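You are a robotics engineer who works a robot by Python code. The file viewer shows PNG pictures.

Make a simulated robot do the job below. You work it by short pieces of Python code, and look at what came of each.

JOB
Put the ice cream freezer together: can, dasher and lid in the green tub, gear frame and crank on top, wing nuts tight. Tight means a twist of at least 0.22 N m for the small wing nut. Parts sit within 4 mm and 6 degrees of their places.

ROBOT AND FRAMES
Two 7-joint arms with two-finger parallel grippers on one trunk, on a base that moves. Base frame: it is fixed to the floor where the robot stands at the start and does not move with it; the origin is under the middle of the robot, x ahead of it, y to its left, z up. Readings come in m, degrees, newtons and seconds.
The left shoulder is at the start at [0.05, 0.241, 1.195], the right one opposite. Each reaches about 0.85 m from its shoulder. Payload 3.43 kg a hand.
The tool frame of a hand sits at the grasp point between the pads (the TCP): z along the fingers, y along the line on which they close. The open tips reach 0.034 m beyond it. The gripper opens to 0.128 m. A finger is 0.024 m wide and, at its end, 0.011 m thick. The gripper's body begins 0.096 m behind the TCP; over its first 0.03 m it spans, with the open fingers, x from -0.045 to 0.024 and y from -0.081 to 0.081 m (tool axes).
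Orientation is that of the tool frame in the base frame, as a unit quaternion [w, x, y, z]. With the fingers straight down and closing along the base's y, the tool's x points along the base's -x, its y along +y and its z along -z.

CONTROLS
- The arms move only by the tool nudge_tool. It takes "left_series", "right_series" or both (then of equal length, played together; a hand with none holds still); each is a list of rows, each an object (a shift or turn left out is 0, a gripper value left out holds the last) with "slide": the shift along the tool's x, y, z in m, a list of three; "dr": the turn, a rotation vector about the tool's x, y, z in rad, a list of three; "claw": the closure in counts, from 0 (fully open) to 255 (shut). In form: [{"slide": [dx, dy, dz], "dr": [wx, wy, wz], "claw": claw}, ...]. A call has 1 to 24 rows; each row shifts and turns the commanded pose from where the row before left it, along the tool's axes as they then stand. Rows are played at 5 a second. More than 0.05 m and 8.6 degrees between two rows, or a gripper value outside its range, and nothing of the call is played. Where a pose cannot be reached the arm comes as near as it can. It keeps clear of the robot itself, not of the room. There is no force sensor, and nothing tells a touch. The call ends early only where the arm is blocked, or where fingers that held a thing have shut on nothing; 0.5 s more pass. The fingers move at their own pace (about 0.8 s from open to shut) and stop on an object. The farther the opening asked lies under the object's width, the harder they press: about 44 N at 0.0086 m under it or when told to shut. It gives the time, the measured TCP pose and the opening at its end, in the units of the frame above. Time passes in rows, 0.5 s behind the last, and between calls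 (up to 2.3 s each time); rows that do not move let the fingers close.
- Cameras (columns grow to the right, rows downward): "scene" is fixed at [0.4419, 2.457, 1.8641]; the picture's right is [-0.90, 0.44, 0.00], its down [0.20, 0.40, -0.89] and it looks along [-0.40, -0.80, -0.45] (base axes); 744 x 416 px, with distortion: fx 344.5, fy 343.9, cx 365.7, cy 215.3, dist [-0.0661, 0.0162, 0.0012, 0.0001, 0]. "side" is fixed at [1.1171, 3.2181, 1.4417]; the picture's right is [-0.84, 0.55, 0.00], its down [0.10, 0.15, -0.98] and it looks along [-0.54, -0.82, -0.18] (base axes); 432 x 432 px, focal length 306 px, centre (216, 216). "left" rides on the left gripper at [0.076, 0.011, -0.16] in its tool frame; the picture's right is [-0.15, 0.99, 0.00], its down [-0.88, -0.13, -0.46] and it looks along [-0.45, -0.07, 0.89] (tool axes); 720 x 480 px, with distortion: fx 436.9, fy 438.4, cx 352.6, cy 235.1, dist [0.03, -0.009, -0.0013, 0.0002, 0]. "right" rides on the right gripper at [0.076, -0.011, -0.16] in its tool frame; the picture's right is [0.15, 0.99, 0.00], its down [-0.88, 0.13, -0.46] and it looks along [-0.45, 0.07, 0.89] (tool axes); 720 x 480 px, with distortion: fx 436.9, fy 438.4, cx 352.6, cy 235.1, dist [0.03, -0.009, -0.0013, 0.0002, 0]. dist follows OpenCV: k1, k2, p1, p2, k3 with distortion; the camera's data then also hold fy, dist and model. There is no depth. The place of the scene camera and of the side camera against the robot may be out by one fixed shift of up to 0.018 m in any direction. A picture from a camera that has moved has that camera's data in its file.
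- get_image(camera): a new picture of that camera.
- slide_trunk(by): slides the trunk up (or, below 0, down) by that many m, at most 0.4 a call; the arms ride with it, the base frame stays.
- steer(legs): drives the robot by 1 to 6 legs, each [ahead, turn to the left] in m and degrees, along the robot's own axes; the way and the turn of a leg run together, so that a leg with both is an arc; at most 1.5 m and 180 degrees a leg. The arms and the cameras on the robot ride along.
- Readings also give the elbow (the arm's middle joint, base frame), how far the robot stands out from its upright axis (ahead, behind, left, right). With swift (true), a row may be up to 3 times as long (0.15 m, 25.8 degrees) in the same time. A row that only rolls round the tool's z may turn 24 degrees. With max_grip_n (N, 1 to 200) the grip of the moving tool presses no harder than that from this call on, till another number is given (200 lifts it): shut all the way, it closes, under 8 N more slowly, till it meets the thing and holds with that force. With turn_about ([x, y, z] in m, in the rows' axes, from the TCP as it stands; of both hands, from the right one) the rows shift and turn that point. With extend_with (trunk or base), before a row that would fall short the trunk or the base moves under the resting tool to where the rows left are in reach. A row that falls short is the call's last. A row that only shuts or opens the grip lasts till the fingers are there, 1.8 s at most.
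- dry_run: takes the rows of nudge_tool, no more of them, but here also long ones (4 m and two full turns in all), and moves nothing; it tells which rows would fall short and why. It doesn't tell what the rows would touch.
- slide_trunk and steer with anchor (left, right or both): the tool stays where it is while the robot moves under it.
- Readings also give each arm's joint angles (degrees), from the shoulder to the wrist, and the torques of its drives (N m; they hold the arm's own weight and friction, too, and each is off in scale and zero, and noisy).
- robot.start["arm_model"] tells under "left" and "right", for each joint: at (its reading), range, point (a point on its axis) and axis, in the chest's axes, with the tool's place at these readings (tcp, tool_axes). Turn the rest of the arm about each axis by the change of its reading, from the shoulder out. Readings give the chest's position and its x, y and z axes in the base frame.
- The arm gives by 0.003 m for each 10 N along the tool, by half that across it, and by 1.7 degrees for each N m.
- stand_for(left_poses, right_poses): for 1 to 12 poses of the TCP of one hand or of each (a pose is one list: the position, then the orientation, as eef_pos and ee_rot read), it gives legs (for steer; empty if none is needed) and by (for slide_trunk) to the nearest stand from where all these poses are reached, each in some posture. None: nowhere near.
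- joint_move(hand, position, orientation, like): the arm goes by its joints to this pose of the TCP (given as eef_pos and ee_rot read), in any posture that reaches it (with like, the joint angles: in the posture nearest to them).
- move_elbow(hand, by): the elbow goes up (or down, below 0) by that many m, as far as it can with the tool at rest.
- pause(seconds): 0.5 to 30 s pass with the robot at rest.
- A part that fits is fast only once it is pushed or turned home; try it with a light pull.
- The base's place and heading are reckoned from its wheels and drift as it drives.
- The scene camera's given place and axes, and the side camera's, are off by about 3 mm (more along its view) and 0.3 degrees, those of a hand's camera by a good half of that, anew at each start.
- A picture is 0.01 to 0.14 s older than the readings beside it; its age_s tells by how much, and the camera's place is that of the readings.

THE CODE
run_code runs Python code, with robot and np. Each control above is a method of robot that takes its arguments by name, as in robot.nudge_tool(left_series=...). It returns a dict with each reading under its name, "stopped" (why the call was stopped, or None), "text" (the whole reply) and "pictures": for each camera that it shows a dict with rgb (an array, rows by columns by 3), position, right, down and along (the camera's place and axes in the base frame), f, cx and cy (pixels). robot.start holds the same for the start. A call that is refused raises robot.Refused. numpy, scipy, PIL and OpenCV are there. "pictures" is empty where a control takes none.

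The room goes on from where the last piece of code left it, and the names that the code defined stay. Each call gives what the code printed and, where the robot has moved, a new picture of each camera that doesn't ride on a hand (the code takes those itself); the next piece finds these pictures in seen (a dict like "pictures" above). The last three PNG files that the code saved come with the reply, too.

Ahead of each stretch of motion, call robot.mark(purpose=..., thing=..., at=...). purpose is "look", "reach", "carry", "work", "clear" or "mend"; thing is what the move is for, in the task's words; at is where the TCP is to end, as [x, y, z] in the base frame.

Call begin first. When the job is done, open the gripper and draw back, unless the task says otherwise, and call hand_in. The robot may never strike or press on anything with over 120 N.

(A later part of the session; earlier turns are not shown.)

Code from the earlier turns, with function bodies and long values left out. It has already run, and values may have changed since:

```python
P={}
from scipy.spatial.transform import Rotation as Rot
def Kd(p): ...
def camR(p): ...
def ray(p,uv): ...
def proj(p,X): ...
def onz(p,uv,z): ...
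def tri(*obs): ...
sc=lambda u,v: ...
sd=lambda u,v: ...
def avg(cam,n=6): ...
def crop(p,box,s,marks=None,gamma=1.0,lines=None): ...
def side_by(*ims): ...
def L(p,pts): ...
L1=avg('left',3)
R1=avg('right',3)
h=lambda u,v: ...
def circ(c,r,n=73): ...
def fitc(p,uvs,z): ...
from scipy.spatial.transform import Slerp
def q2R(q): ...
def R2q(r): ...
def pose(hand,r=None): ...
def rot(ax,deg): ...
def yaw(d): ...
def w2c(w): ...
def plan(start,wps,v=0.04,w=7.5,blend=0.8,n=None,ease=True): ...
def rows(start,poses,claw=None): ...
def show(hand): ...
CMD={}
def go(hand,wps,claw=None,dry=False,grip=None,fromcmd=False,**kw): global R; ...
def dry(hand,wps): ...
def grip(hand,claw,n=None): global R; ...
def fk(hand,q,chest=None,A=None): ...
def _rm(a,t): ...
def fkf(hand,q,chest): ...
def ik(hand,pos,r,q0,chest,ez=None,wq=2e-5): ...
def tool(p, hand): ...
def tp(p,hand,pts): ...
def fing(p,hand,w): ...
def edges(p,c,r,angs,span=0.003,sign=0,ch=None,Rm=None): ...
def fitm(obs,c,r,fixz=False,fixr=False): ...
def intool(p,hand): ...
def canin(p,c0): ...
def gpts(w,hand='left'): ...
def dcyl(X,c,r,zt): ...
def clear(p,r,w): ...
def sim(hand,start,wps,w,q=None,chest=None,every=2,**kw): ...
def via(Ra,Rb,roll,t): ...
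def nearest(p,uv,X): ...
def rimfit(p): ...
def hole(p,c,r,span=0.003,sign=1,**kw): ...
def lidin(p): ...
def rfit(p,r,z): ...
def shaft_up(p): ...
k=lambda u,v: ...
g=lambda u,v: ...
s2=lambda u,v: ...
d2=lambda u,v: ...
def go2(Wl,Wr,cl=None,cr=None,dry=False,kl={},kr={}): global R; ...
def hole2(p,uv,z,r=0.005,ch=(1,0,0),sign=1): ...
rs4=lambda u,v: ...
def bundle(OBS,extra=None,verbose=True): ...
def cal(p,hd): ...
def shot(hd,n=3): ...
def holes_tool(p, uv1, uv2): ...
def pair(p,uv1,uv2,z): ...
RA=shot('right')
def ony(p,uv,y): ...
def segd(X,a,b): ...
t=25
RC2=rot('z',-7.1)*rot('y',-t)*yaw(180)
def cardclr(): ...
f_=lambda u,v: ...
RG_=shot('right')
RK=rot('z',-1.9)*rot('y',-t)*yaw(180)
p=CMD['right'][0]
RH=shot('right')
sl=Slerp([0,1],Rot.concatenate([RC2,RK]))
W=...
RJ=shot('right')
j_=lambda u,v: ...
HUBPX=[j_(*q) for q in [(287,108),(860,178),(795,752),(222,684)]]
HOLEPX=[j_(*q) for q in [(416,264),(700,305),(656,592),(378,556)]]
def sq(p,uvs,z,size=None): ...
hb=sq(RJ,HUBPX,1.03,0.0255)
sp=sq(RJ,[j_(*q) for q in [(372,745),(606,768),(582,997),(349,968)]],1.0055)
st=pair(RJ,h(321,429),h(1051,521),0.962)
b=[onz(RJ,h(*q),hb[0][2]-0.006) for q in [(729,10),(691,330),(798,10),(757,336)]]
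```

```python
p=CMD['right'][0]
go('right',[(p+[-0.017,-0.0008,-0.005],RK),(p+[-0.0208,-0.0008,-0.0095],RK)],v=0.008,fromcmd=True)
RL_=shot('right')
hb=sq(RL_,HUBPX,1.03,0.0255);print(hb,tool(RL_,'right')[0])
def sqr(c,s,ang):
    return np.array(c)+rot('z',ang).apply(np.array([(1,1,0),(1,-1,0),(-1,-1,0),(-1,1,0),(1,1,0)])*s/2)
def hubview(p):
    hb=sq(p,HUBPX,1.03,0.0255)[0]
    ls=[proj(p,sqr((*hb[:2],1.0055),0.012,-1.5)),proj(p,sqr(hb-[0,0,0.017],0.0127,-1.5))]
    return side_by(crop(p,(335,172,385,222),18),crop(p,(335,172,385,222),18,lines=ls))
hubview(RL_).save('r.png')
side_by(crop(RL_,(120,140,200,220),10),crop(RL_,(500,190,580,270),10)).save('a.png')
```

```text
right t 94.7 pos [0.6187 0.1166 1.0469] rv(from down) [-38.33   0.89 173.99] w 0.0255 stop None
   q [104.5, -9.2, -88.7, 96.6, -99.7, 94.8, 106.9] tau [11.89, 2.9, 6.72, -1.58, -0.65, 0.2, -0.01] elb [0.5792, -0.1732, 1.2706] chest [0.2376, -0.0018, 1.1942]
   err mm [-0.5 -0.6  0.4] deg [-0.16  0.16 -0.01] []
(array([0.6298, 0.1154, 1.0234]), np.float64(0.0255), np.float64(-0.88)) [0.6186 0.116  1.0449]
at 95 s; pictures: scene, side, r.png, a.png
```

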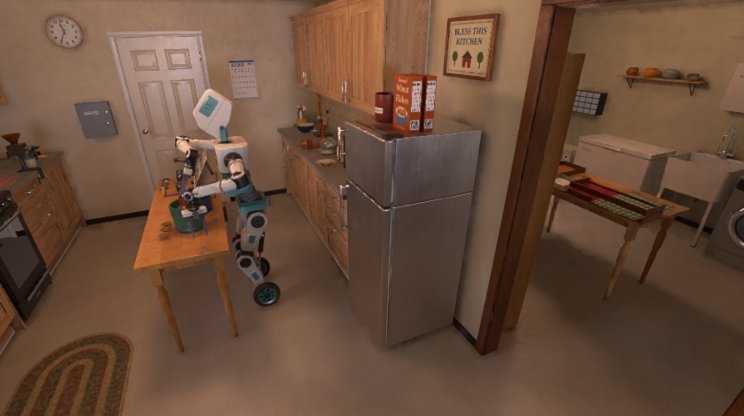

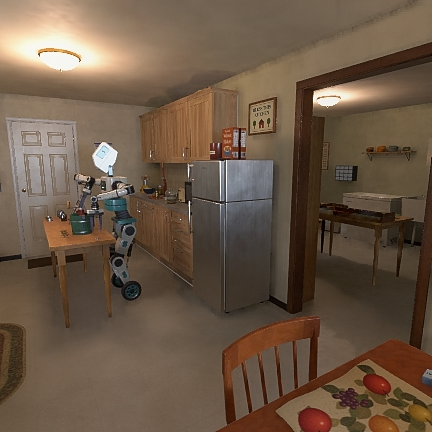

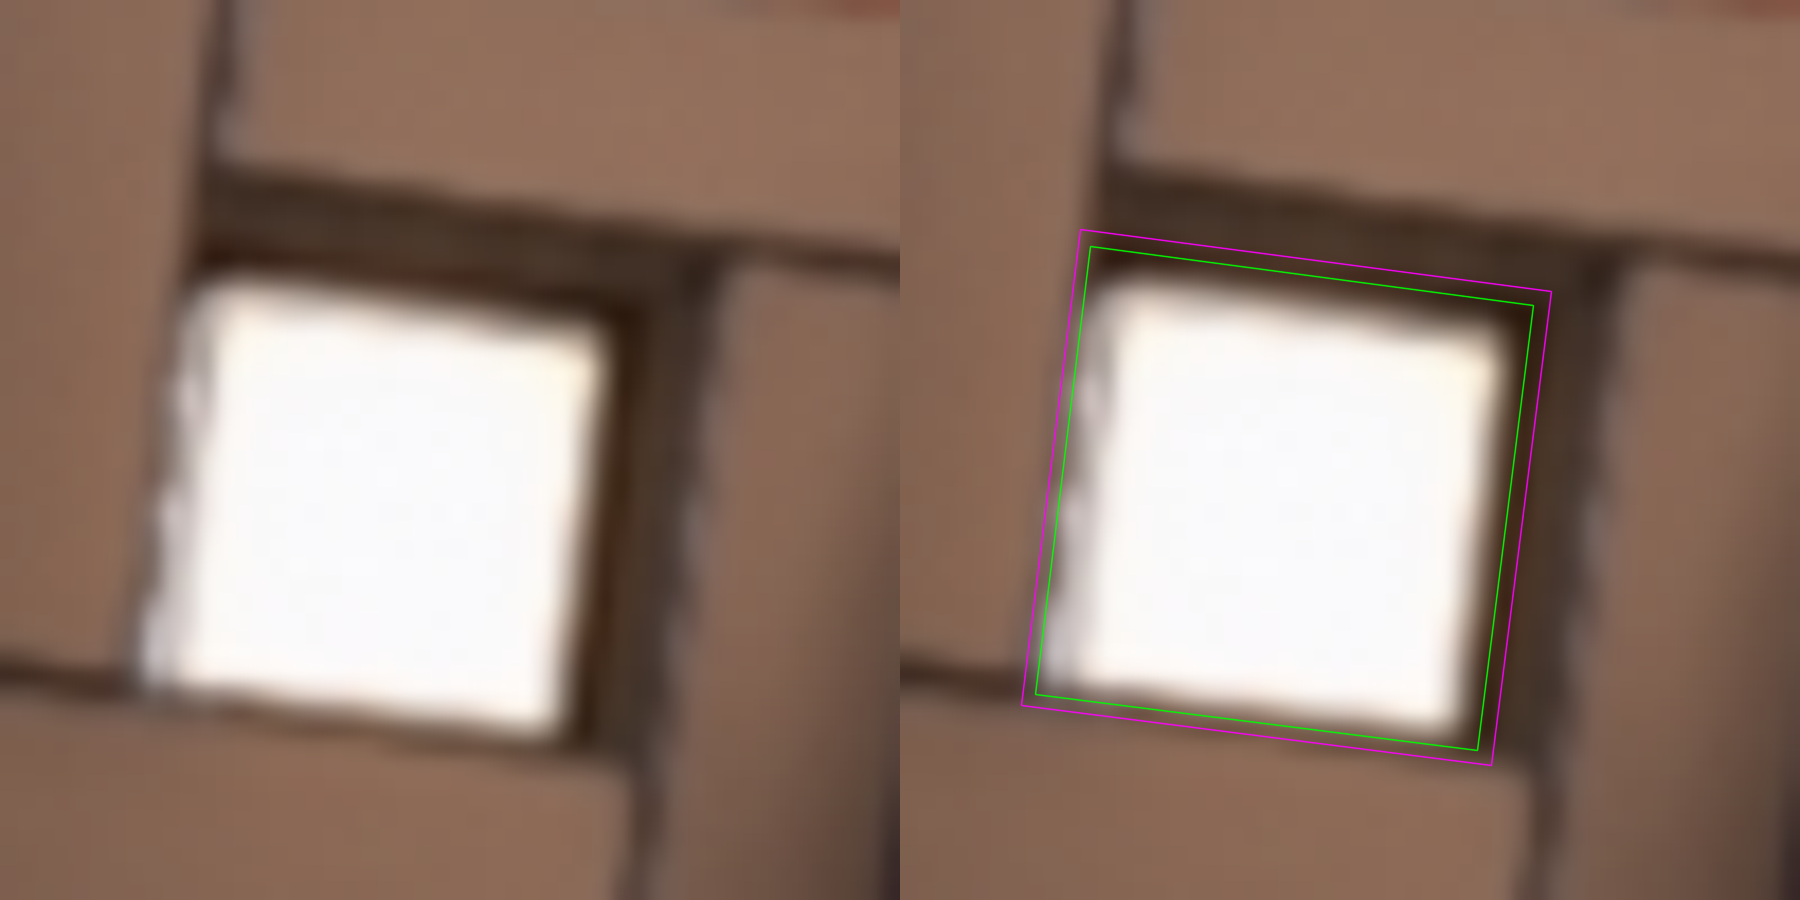

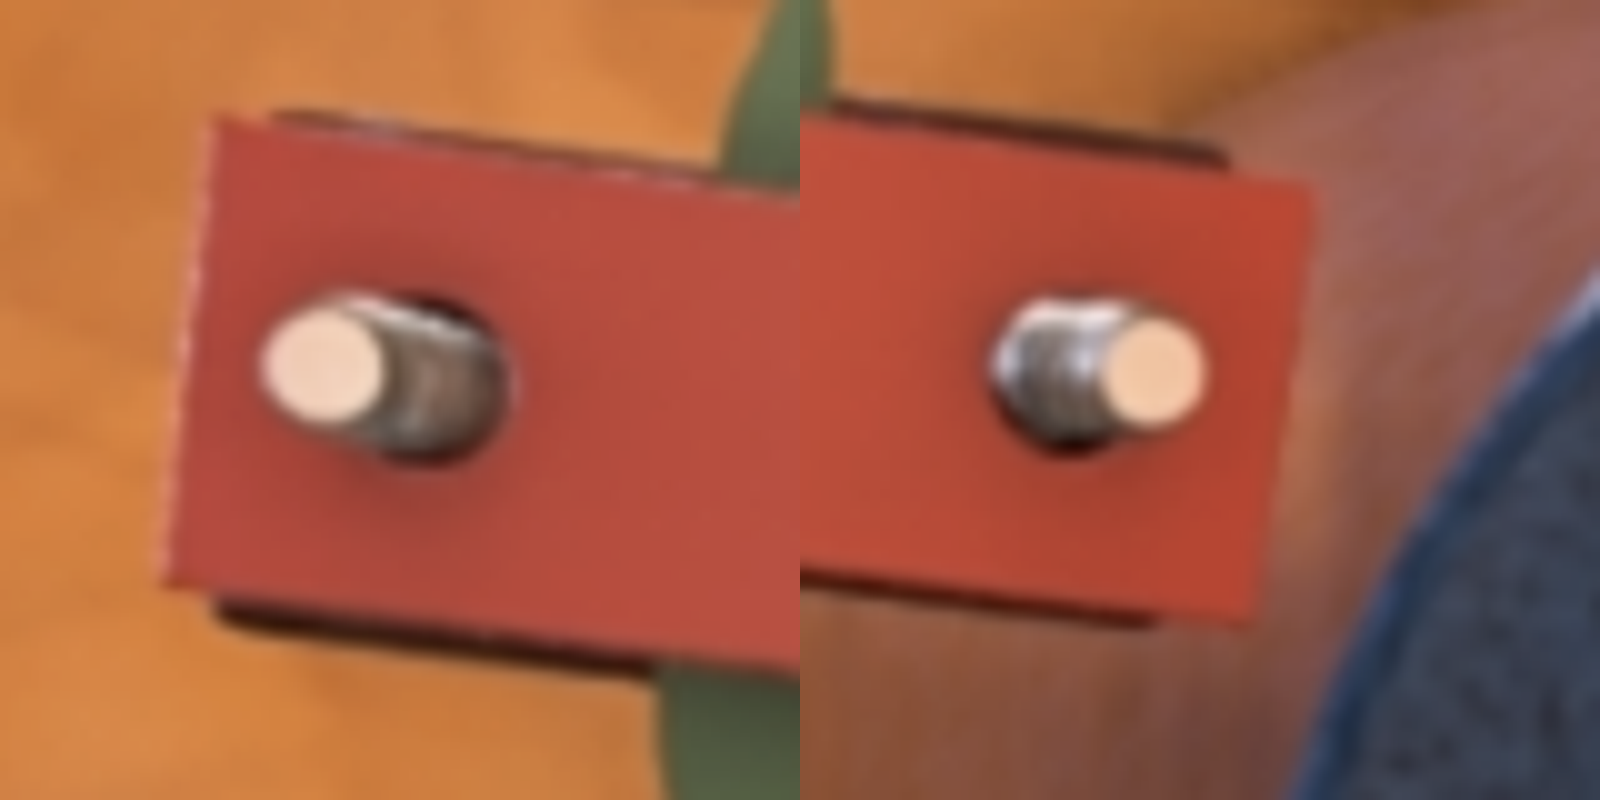

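```python
st=pair(RL_,(120+322/10-.5,140+364/10-.5),(500+355/10-.5,190+372/10-.5),0.962);d=st[2]+[0,-0.0005,0]-hb[0];print(st,d)
p=CMD['right'][0]+[(-0.0006+d[0])/2,(0.0004+d[1])/2,0]
ps=[(p+[0,0,-z],RK) for z in (0.0,0.0015,0.003,0.005,0.0075)]
R=robot.nudge_tool(right_series=rows(CMD['right'],ps));CMD['right']=ps[-1];show('right');print(CMD['right'][0])
RM=shot('right');print(sq(RM,HUBPX,1.03,0.0255))
hubview(RM).save('r.png')
side_by(crop(RM,(110,140,190,220),10),crop(RM,(500,190,580,270),10)).save('a.png')
```

```text
(array([0.6329, 0.228 , 0.9619]), array([0.6263, 0.0041, 0.9619]), array([0.6296, 0.1161, 0.9619]), np.float64(88.30617832916643)) [-0.0002  0.0002 -0.0614]
right t 96.0 pos [0.6182 0.1174 1.0388] rv(from down) [-38.27   0.89 173.89] w 0.0255 stop None
   q [103.7, -9.3, -89.6, 96.8, -100.4, 94.3, 107.4] tau [12.33, 2.39, 6.8, -1.11, -0.79, 0.21, 0.05] elb [0.5803, -0.1732, 1.2661] chest [0.2377, -0.0018, 1.1942]
[0.6188 0.1175 1.039 ]
(array([0.6297, 0.1166, 1.0151]), np.float64(0.0255), np.float64(-1.11))
at 96 s; pictures: scene, side, r.png, a.png
```

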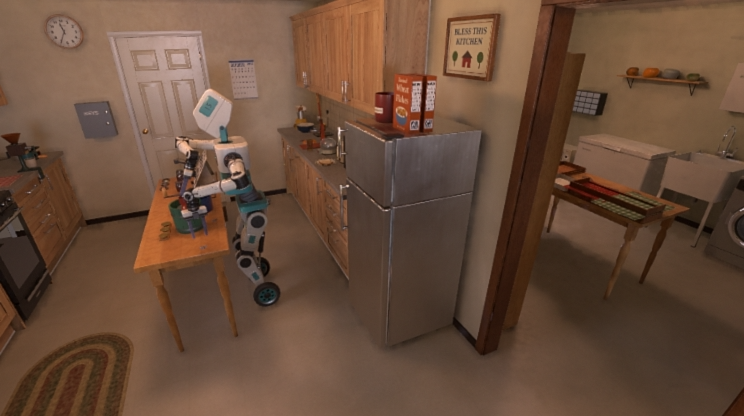

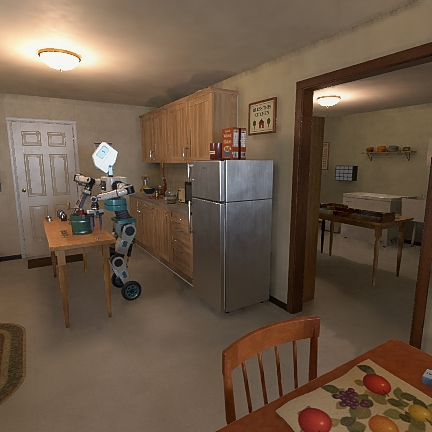

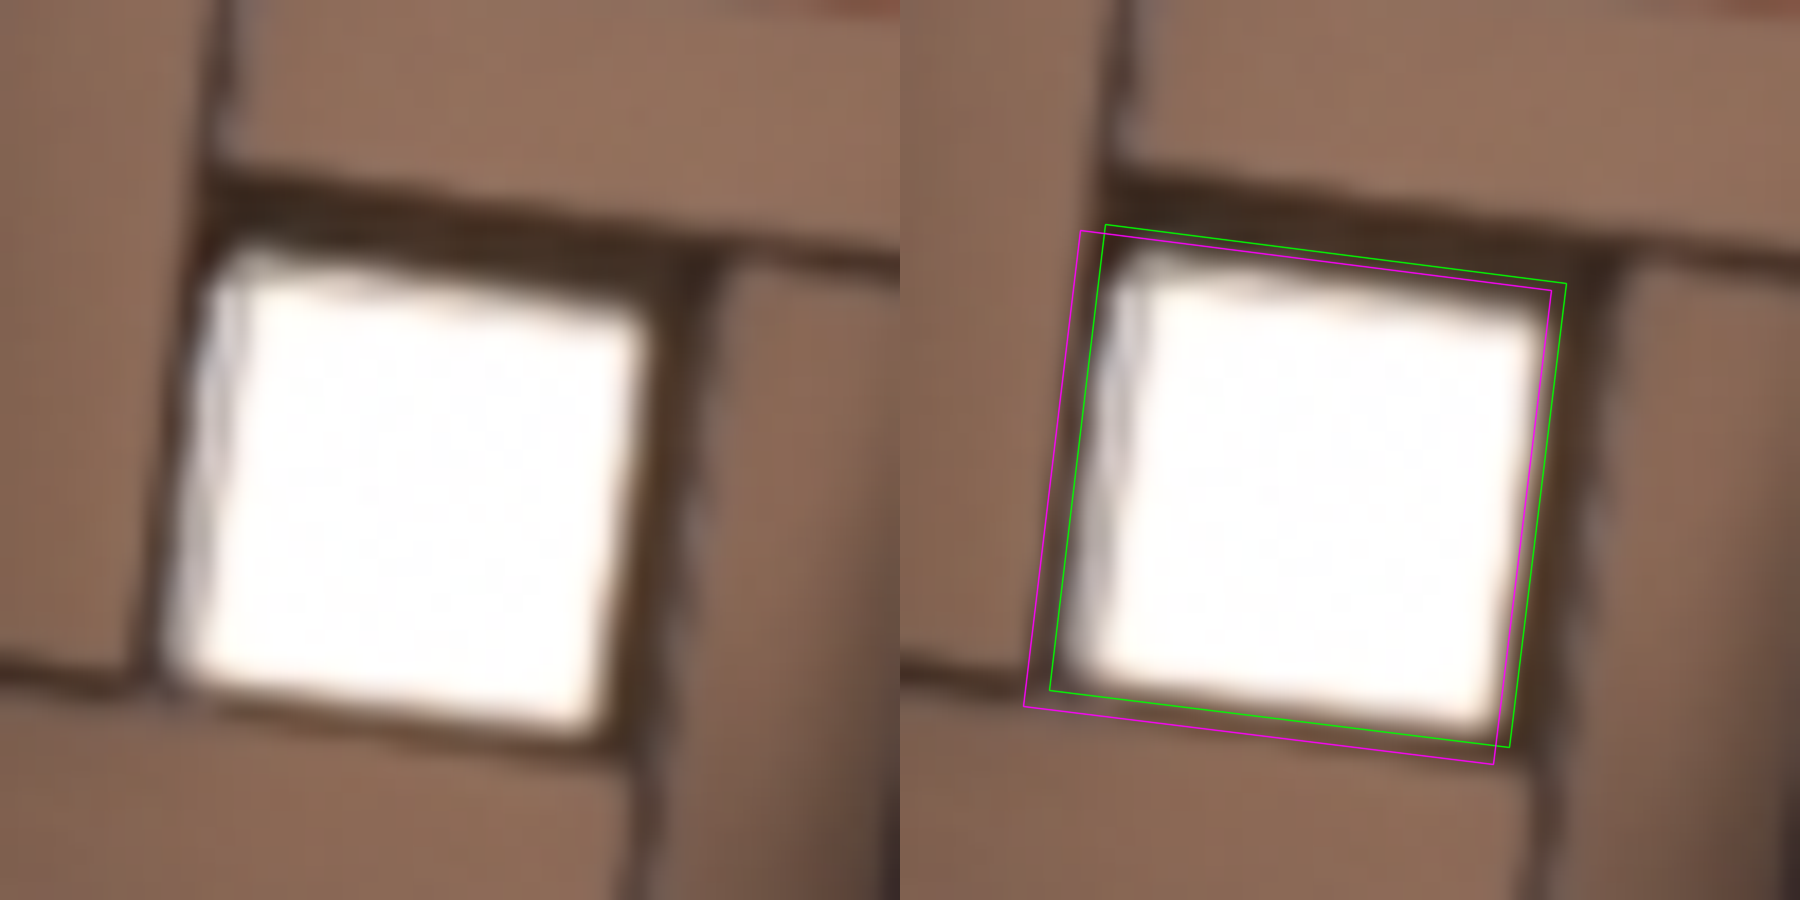

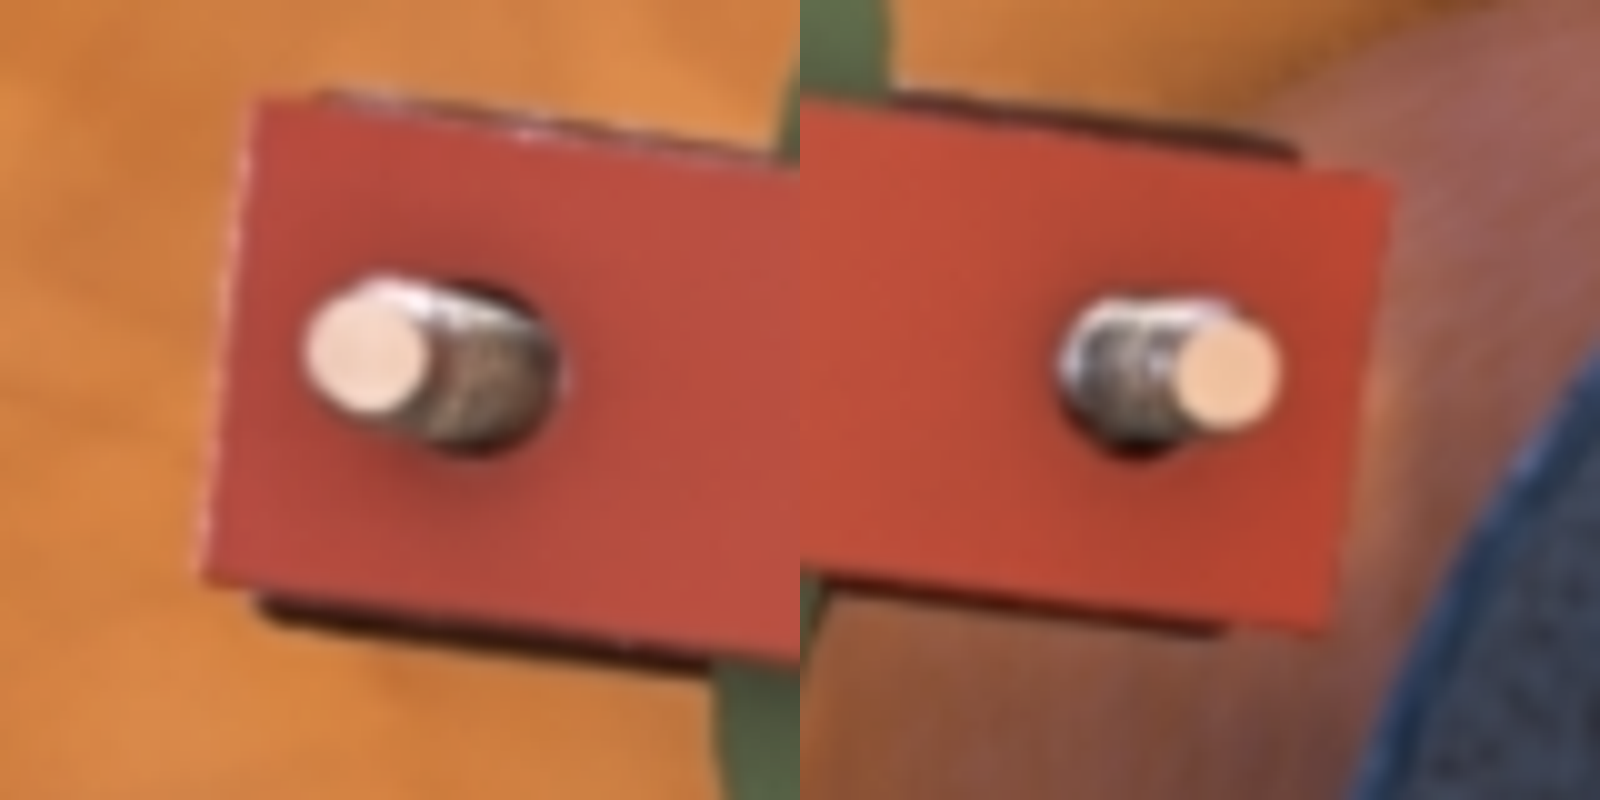

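```python
p=CMD['right'][0]
robot.mark(purpose='work',thing='crank',at=(p+[0,0,-0.013]).tolist())
ps=[(p+[0,0,-z],RK) for z in (0.003,0.0065,0.01,0.013,0.016)]
R=robot.nudge_tool(right_series=rows(CMD['right'],ps));CMD['right']=ps[-1];show('right');print(CMD['right'][0])
RN=shot('right');print(sq(RN,HUBPX,1.03,0.0255))
hubview(RN).save('r.png')
side_by(crop(RN,(100,140,180,220),10),crop(RN,(510,190,590,270),10)).save('a.png')
crop(RN,(0,0,720,480),2).save('b.png')
```

```text
right t 97.2 pos [0.6184 0.1173 1.027 ] rv(from down) [-38.96   0.71 173.62] w 0.0255 stop None
   q [102.7, -9.6, -91.1, 97.2, -101.9, 93.4, 108.5] tau [9.33, 0.26, 4.25, -0.62, -0.1, -0.89, 0.07] elb [0.5841, -0.1718, 1.2607] chest [0.2362, -0.0026, 1.1943]
[0.6188 0.1175 1.023 ]
(array([0.6308, 0.117 , 1.0039]), np.float64(0.0255), np.float64(-1.2))
at 97 s; pictures: scene, side, r.png, a.png, b.png
```

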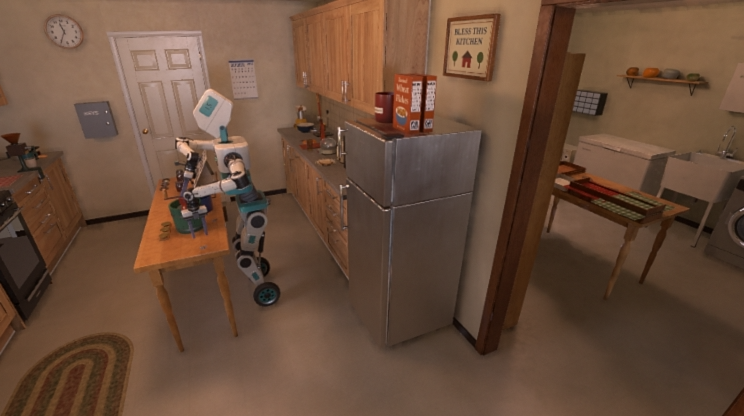

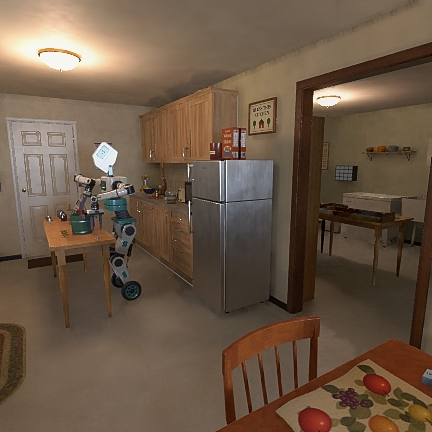

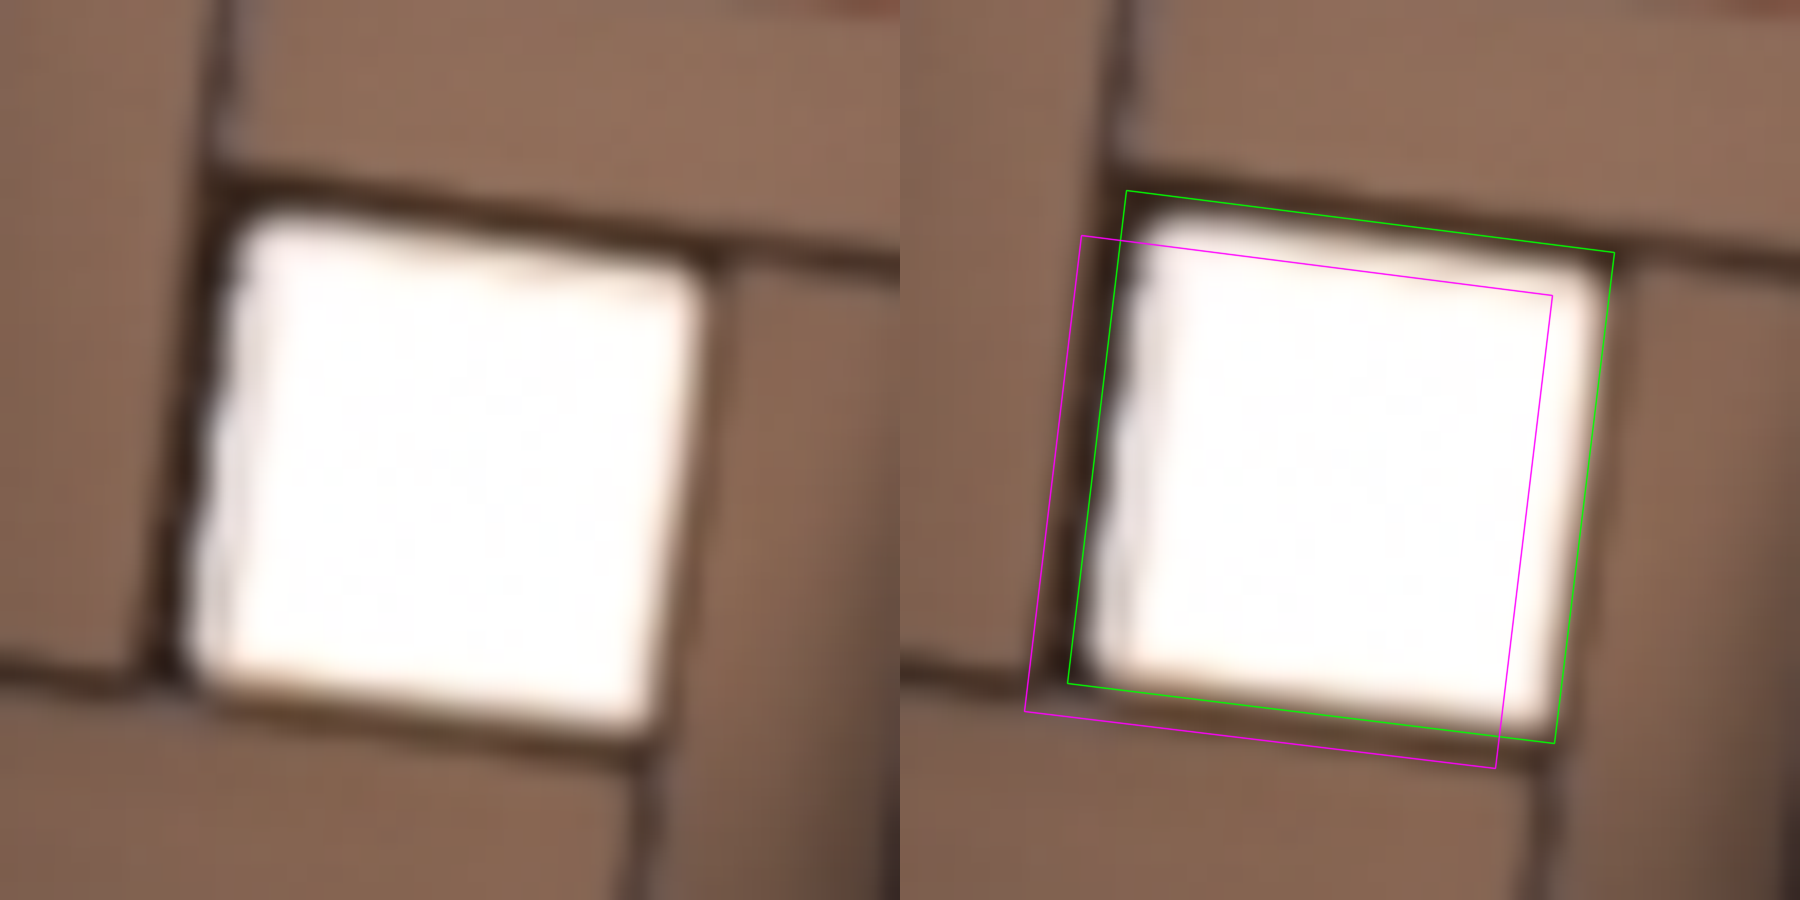

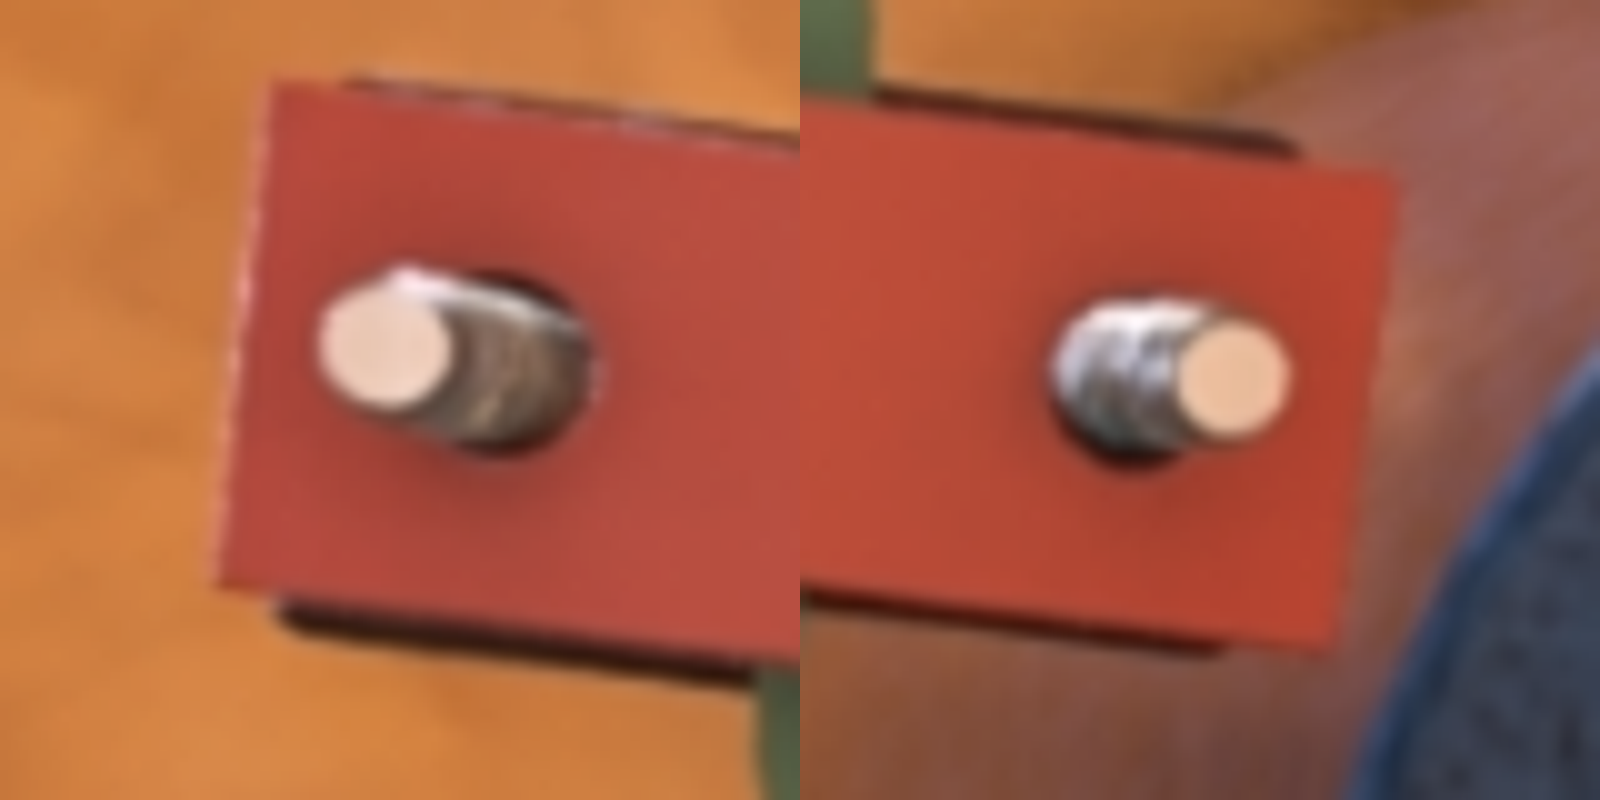

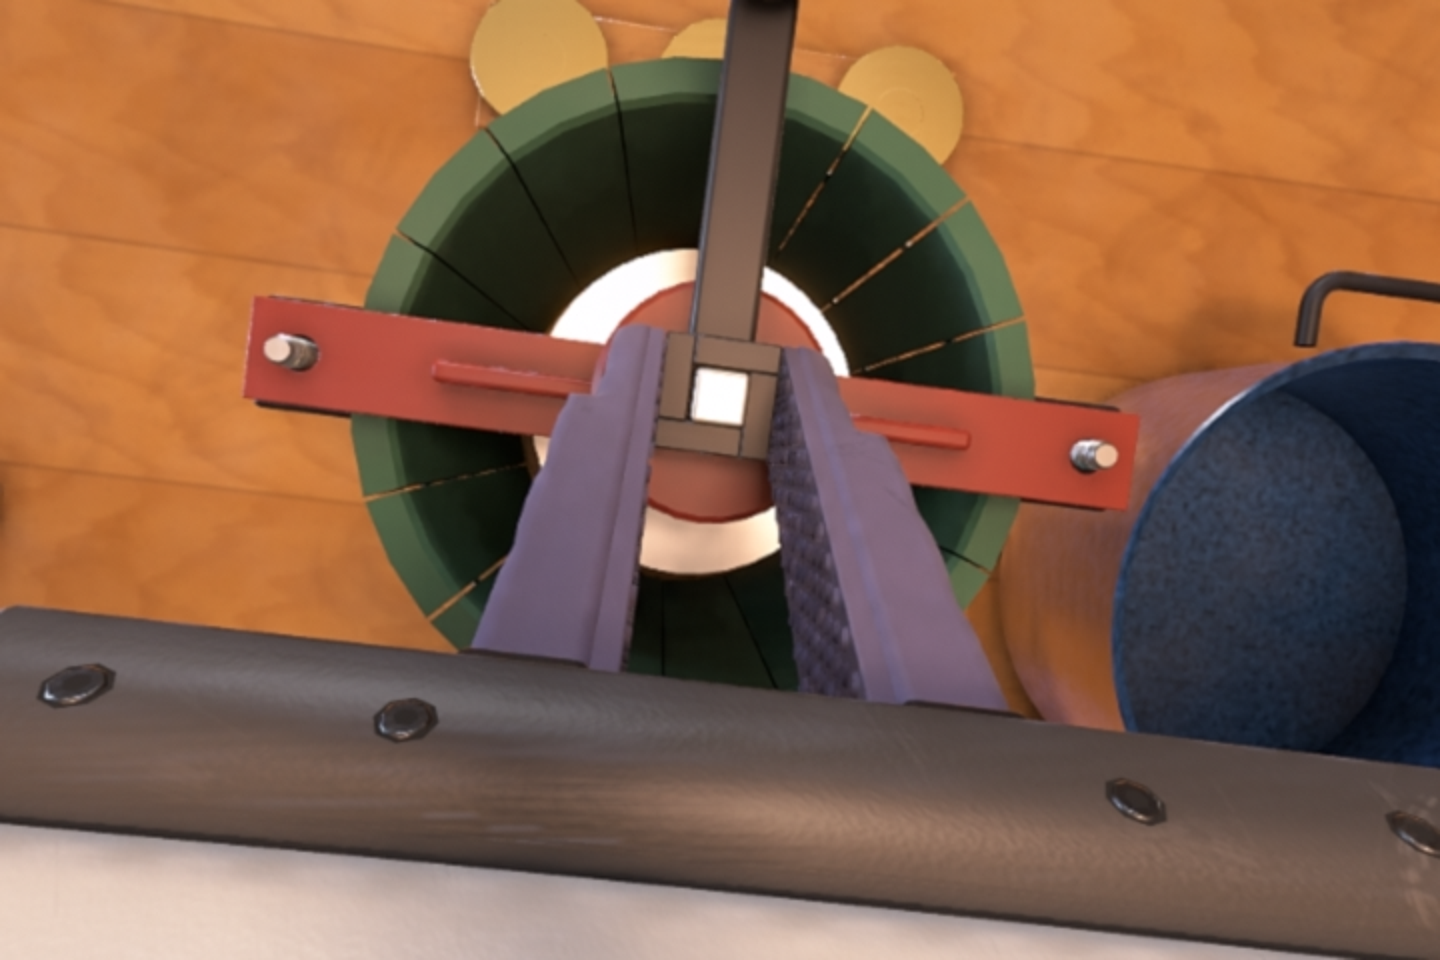

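```python
p=CMD['right'][0]
ps=[(p+[0,0,z],RK) for z in (-0.002,-0.004,-0.004,0.0,0.003)]
R=robot.nudge_tool(right_series=rows(CMD['right'],ps));CMD['right']=ps[-1];show('right')
robot.mark(purpose='clear',thing='crank',at=(CMD['right'][0]+[-0.03,0,0.05]).tolist())
grip('right',w2c(0.046))
RO=shot('right')
crop(RO,(240,0,480,300),4).save('r.png')
cal(P['right'],'right');cal(P['left'],'left')
NR=tri((R1,h(1057,121)),(P['right'],(471,242)));print(NR,onz(R1,h(1057,121),0.7705))
NR=onz(R1,h(1057,121),0.7705)
d=onz(R1,h(1063,151),0.778)-onz(R1,h(1056,93),0.778);azR=np.degrees(np.arctan2(d[1],d[0]));print(azR,np.linalg.norm(d))
side_by(crop(R1,(508,35,548,85),14),crop(P['right'],(451,220,491,265),14),crop(P['left'],(28,245,72,290),14)).save('a.png')
side_by(crop(P['left'],(304,268,344,313),14),crop(P['right'],(664,300,704,345),14),crop(RJ,(0,240,40,290),14)).save('b.png')
```

```text
right t 98.4 pos [0.6185 0.1173 1.027 ] rv(from down) [-38.79   0.53 173.66] w 0.0255 stop None
   q [102.8, -9.6, -91.0, 97.3, -101.8, 93.4, 108.6] tau [10.96, 0.67, 5.98, -1.1, -0.28, -0.54, -0.04] elb [0.5841, -0.1718, 1.2607] chest [0.237, -0.0017, 1.1936]
right t 99.0 pos [0.6178 0.1192 1.0259] rv(from down) [-38.4    0.36 173.51] w 0.0453 stop None
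   q [102.6, -9.6, -91.0, 97.1, -101.7, 93.2, 108.5] tau [11.33, 1.73, 6.18, -1.25, -0.43, 0.09, 0.01] elb [0.5854, -0.1713, 1.2578] chest [0.2375, -0.0006, 1.1949]
(array([0.4734, 0.0918, 0.7657]), [array([0.9, 0.1]), array([-0.7, -0.2])]) [0.4732 0.0889 0.7705]
26.049893723131778 0.031591714793714275
at 99 s; pictures: scene, side, r.png, a.png, b.png
```

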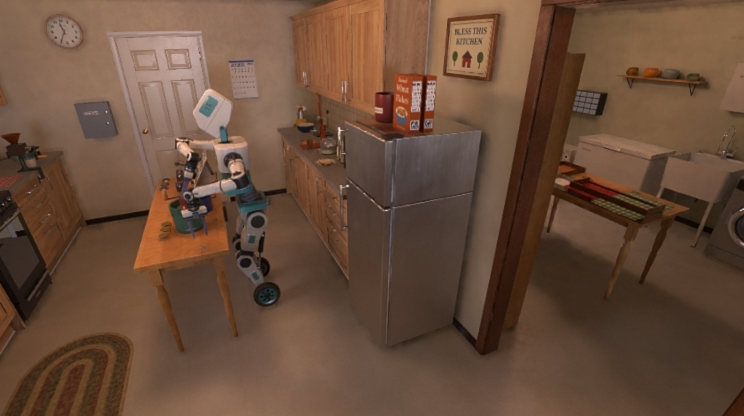

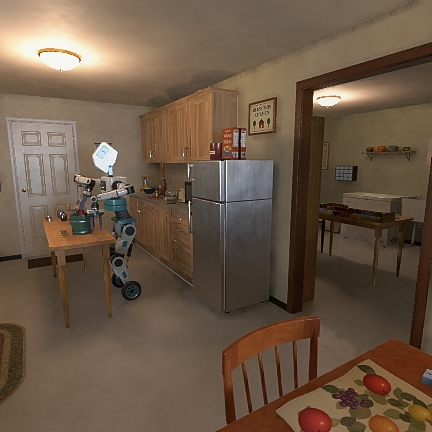

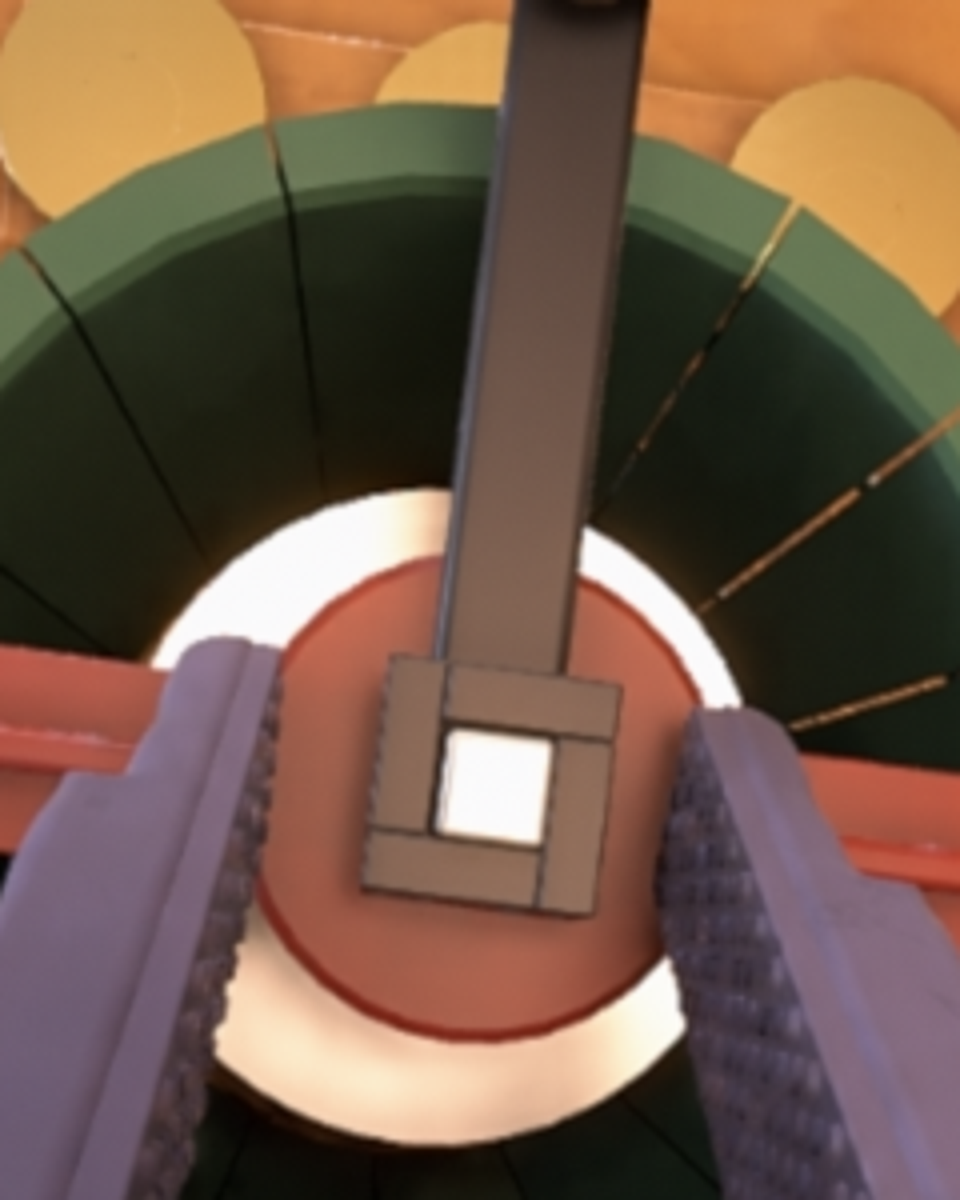

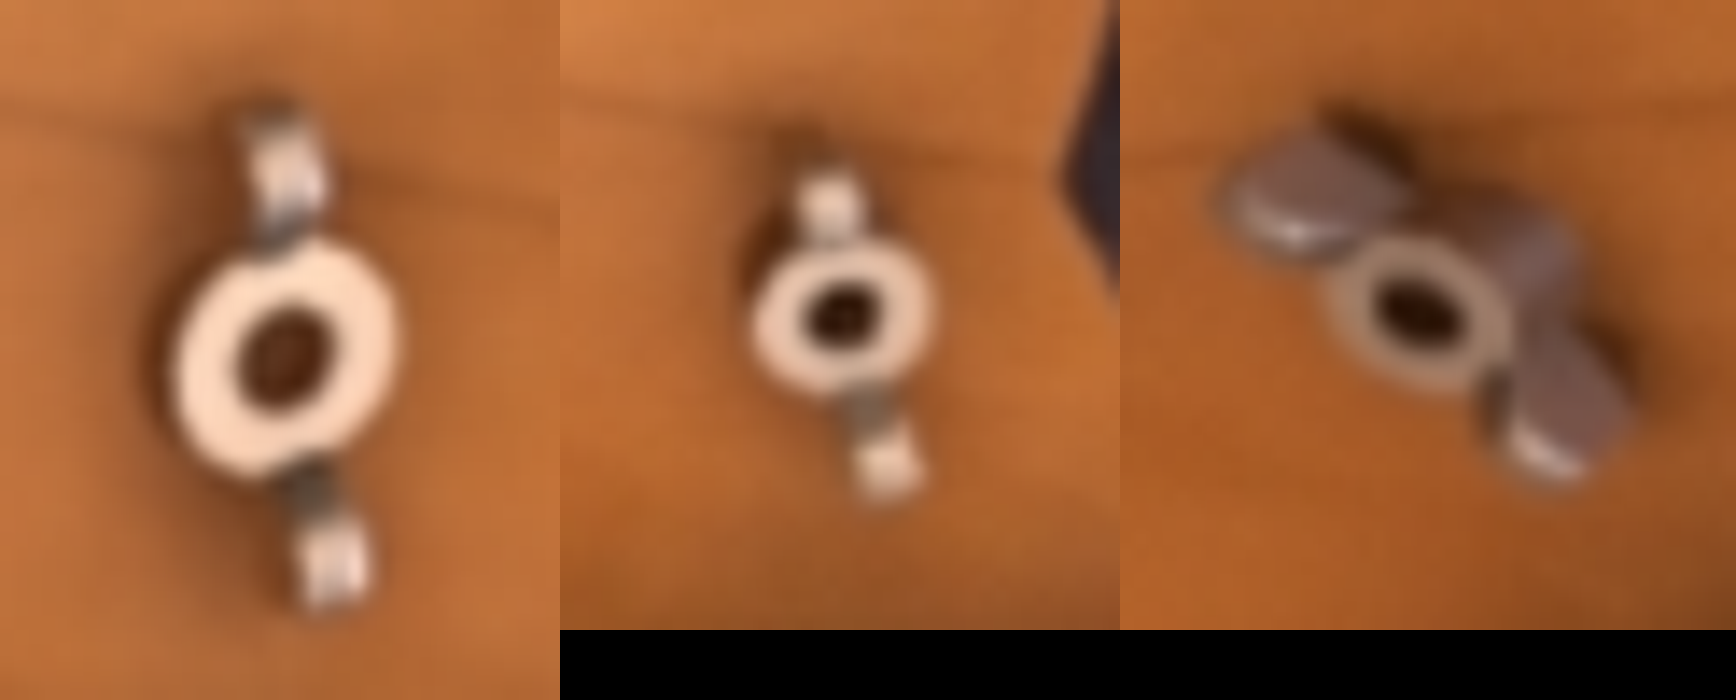

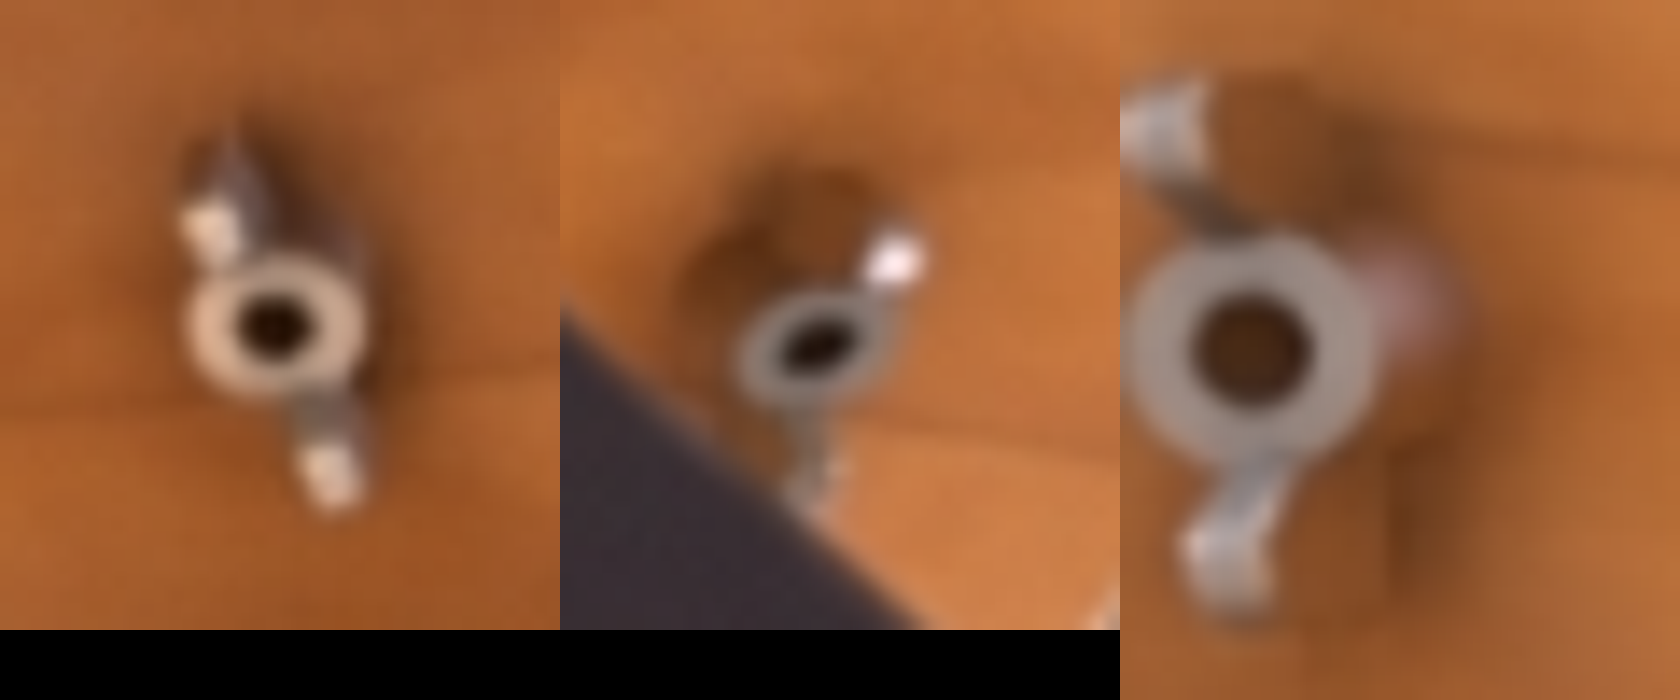

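```python
LA=shot('left')
def nutfit(p,uv,z,size=None):
    c=onz(p,uv,z)
    for i in range(2):
        e=edges(p,c[:3],0.0043,range(0,360,15),span=0.0015,sign=1,ch=(0,0,1));c,s=fitm([(p,e)],c[:3],0.0043,fixz=True)
    e=edges(p,c[:3],0.0088,range(0,360,10),span=0.0015,sign=-1,ch=(0,0,1));c2,s2=fitm([(p,e)],c[:3],0.0088,fixz=True)
    return c,c2
print(nutfit(LA,(270+518/6-.5,70+458/6-.5),0.769))
print(tri((LA,(270+518/6-.5,70+458/6-.5)),(RJ,((1253-1120)/14-.5,240+350/14-.5)),(L1,h(575,236)),(P['left'],(304+275/14-.5,268+327/14-.5)),(P['right'],(664+(820-560)/14-.5,300+347/14-.5))))
crop(LA,(315,115,395,175),14).save('l.png')
p=CMD['right'][0];RNR=yaw(15)
NR=np.array([0.473,0.0905,0.769])
Wr=[(p+[-0.025,0,0.05],yaw(178.1)),((0.53,0.095,1.06),yaw(240)),((0.475,0.09,1.02),yaw(310)),((0.470,0.09,0.96),yaw(375)),((0.470,0.09,0.87),RNR)]
s,q=sim('right',CMD['right'],Wr,0.04,every=3)
s,q=sim('right',s,[((0.473,0.0905,0.795),RNR)],0.036,q,every=1)
dry('right',Wr+[((0.473,0.0905,0.795),RNR)])
```

```text
(array([0.563 , 0.4437, 0.769 , 0.0042]), array([0.5629, 0.4437, 0.769 , 0.0085]))
(array([0.564 , 0.4432, 0.7687]), [array([-1.6, -0.7]), array([-2.5,  1.1]), array([ 0.7, -0.5]), array([-0.6, -0.4]), array([-1.3,  0.2])])
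0 [0.615 0.117 1.033] [102.  -9. -89.  96. -98.  94. 106.] 0.0 elb [ 0.59 -0.17  1.26] clr [0.074 0.08  0.185 0.237]
3 [0.594 0.117 1.073] [100.  -8. -79.  84. -82. 100.  94.] 0.0 elb [ 0.59 -0.18  1.25] clr [0.098 0.105 0.207 0.279]
6 [0.571 0.11  1.07 ] [ 99.  -7. -78.  89. -81. 101.  78.] 0.0 elb [ 0.59 -0.18  1.25] clr [0.091 0.105 0.198 0.276]
9 [0.549 0.102 1.065] [ 97.  -6. -77.  95. -82. 101.  61.] 0.0 elb [ 0.59 -0.19  1.24] clr [0.085 0.108 0.189 0.271]
12 [0.527 0.095 1.058] [ 96.  -6. -76. 100. -82. 102.  43.] 0.0 elb [ 0.59 -0.19  1.23] clr [0.078 0.11  0.183 0.264]
15 [0.509 0.093 1.045] [ 94.  -6. -77. 104. -83. 101.  25.] 0.0 elb [ 0.6  -0.19  1.22] clr [0.065 0.116 0.181 0.251]
18 [0.492 0.092 1.032] [ 92.  -7. -78. 107. -85. 101.   6.] 0.0 elb [ 0.6  -0.18  1.21] clr [0.053 0.129 0.175 0.238]
21 [0.476 0.09  1.019] [ 90.  -8. -79. 110. -86. 100. -13.] 0.0 elb [ 0.59 -0.18  1.2 ] clr [0.045 0.147 0.162 0.225]
24 [0.473 0.09  0.999] [ 88.  -8. -81. 110. -89.  99. -35.] 0.0 elb [ 0.59 -0.18  1.19] clr [0.036 0.157 0.145 0.205]
27 [0.472 0.09  0.979] [ 86.  -7. -84. 111. -91.  97. -57.] 0.0 elb [ 0.59 -0.18  1.18] clr [0.042 0.147 0.134 0.185]
30 [0.47  0.09  0.948] [ 84.  -7. -89. 111. -95.  94. -76.] 0.0 elb [ 0.59 -0.18  1.16] clr [0.047 0.119 0.127 0.154]
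33 [0.47 0.09 0.87] [  77.   -7.  -99.  109. -104.   87.  -78.] 0.0 elb [ 0.59 -0.19  1.13] clr [0.025 0.088 0.107 0.076]
0 [0.471 0.09  0.857] [  76.   -7. -100.  108. -106.   86.  -79.] 0.0 elb [ 0.59 -0.19  1.12] clr [0.016 0.087 0.098 0.063]
1 [0.472 0.09  0.831] [  74.   -7. -104.  106. -108.   83.  -79.] 0.0 elb [ 0.58 -0.19  1.11] clr [0.014 0.086 0.083 0.037]
2 [0.473 0.09  0.804] [  72.   -7. -107.  104. -111.   81.  -80.] 0.0 elb [ 0.58 -0.19  1.09] clr [0.013 0.085 0.075 0.01 ]
3 [0.473 0.09  0.795] [  71.   -7. -108.  103. -112.   80.  -81.] 0.0 elb [ 0.58 -0.19  1.09] clr [0.013 0.085 0.074 0.001]
right hand would fall short: row 4, 5, 6 (row 4: the arm would meet the robot's body; short by 0.052 m and 56.0 degrees; another posture of the arm reaches the last pose; with extend_with the robot looks for a place from which the rows are in reach)
at 99 s; pictures: scene, side, l.png
```

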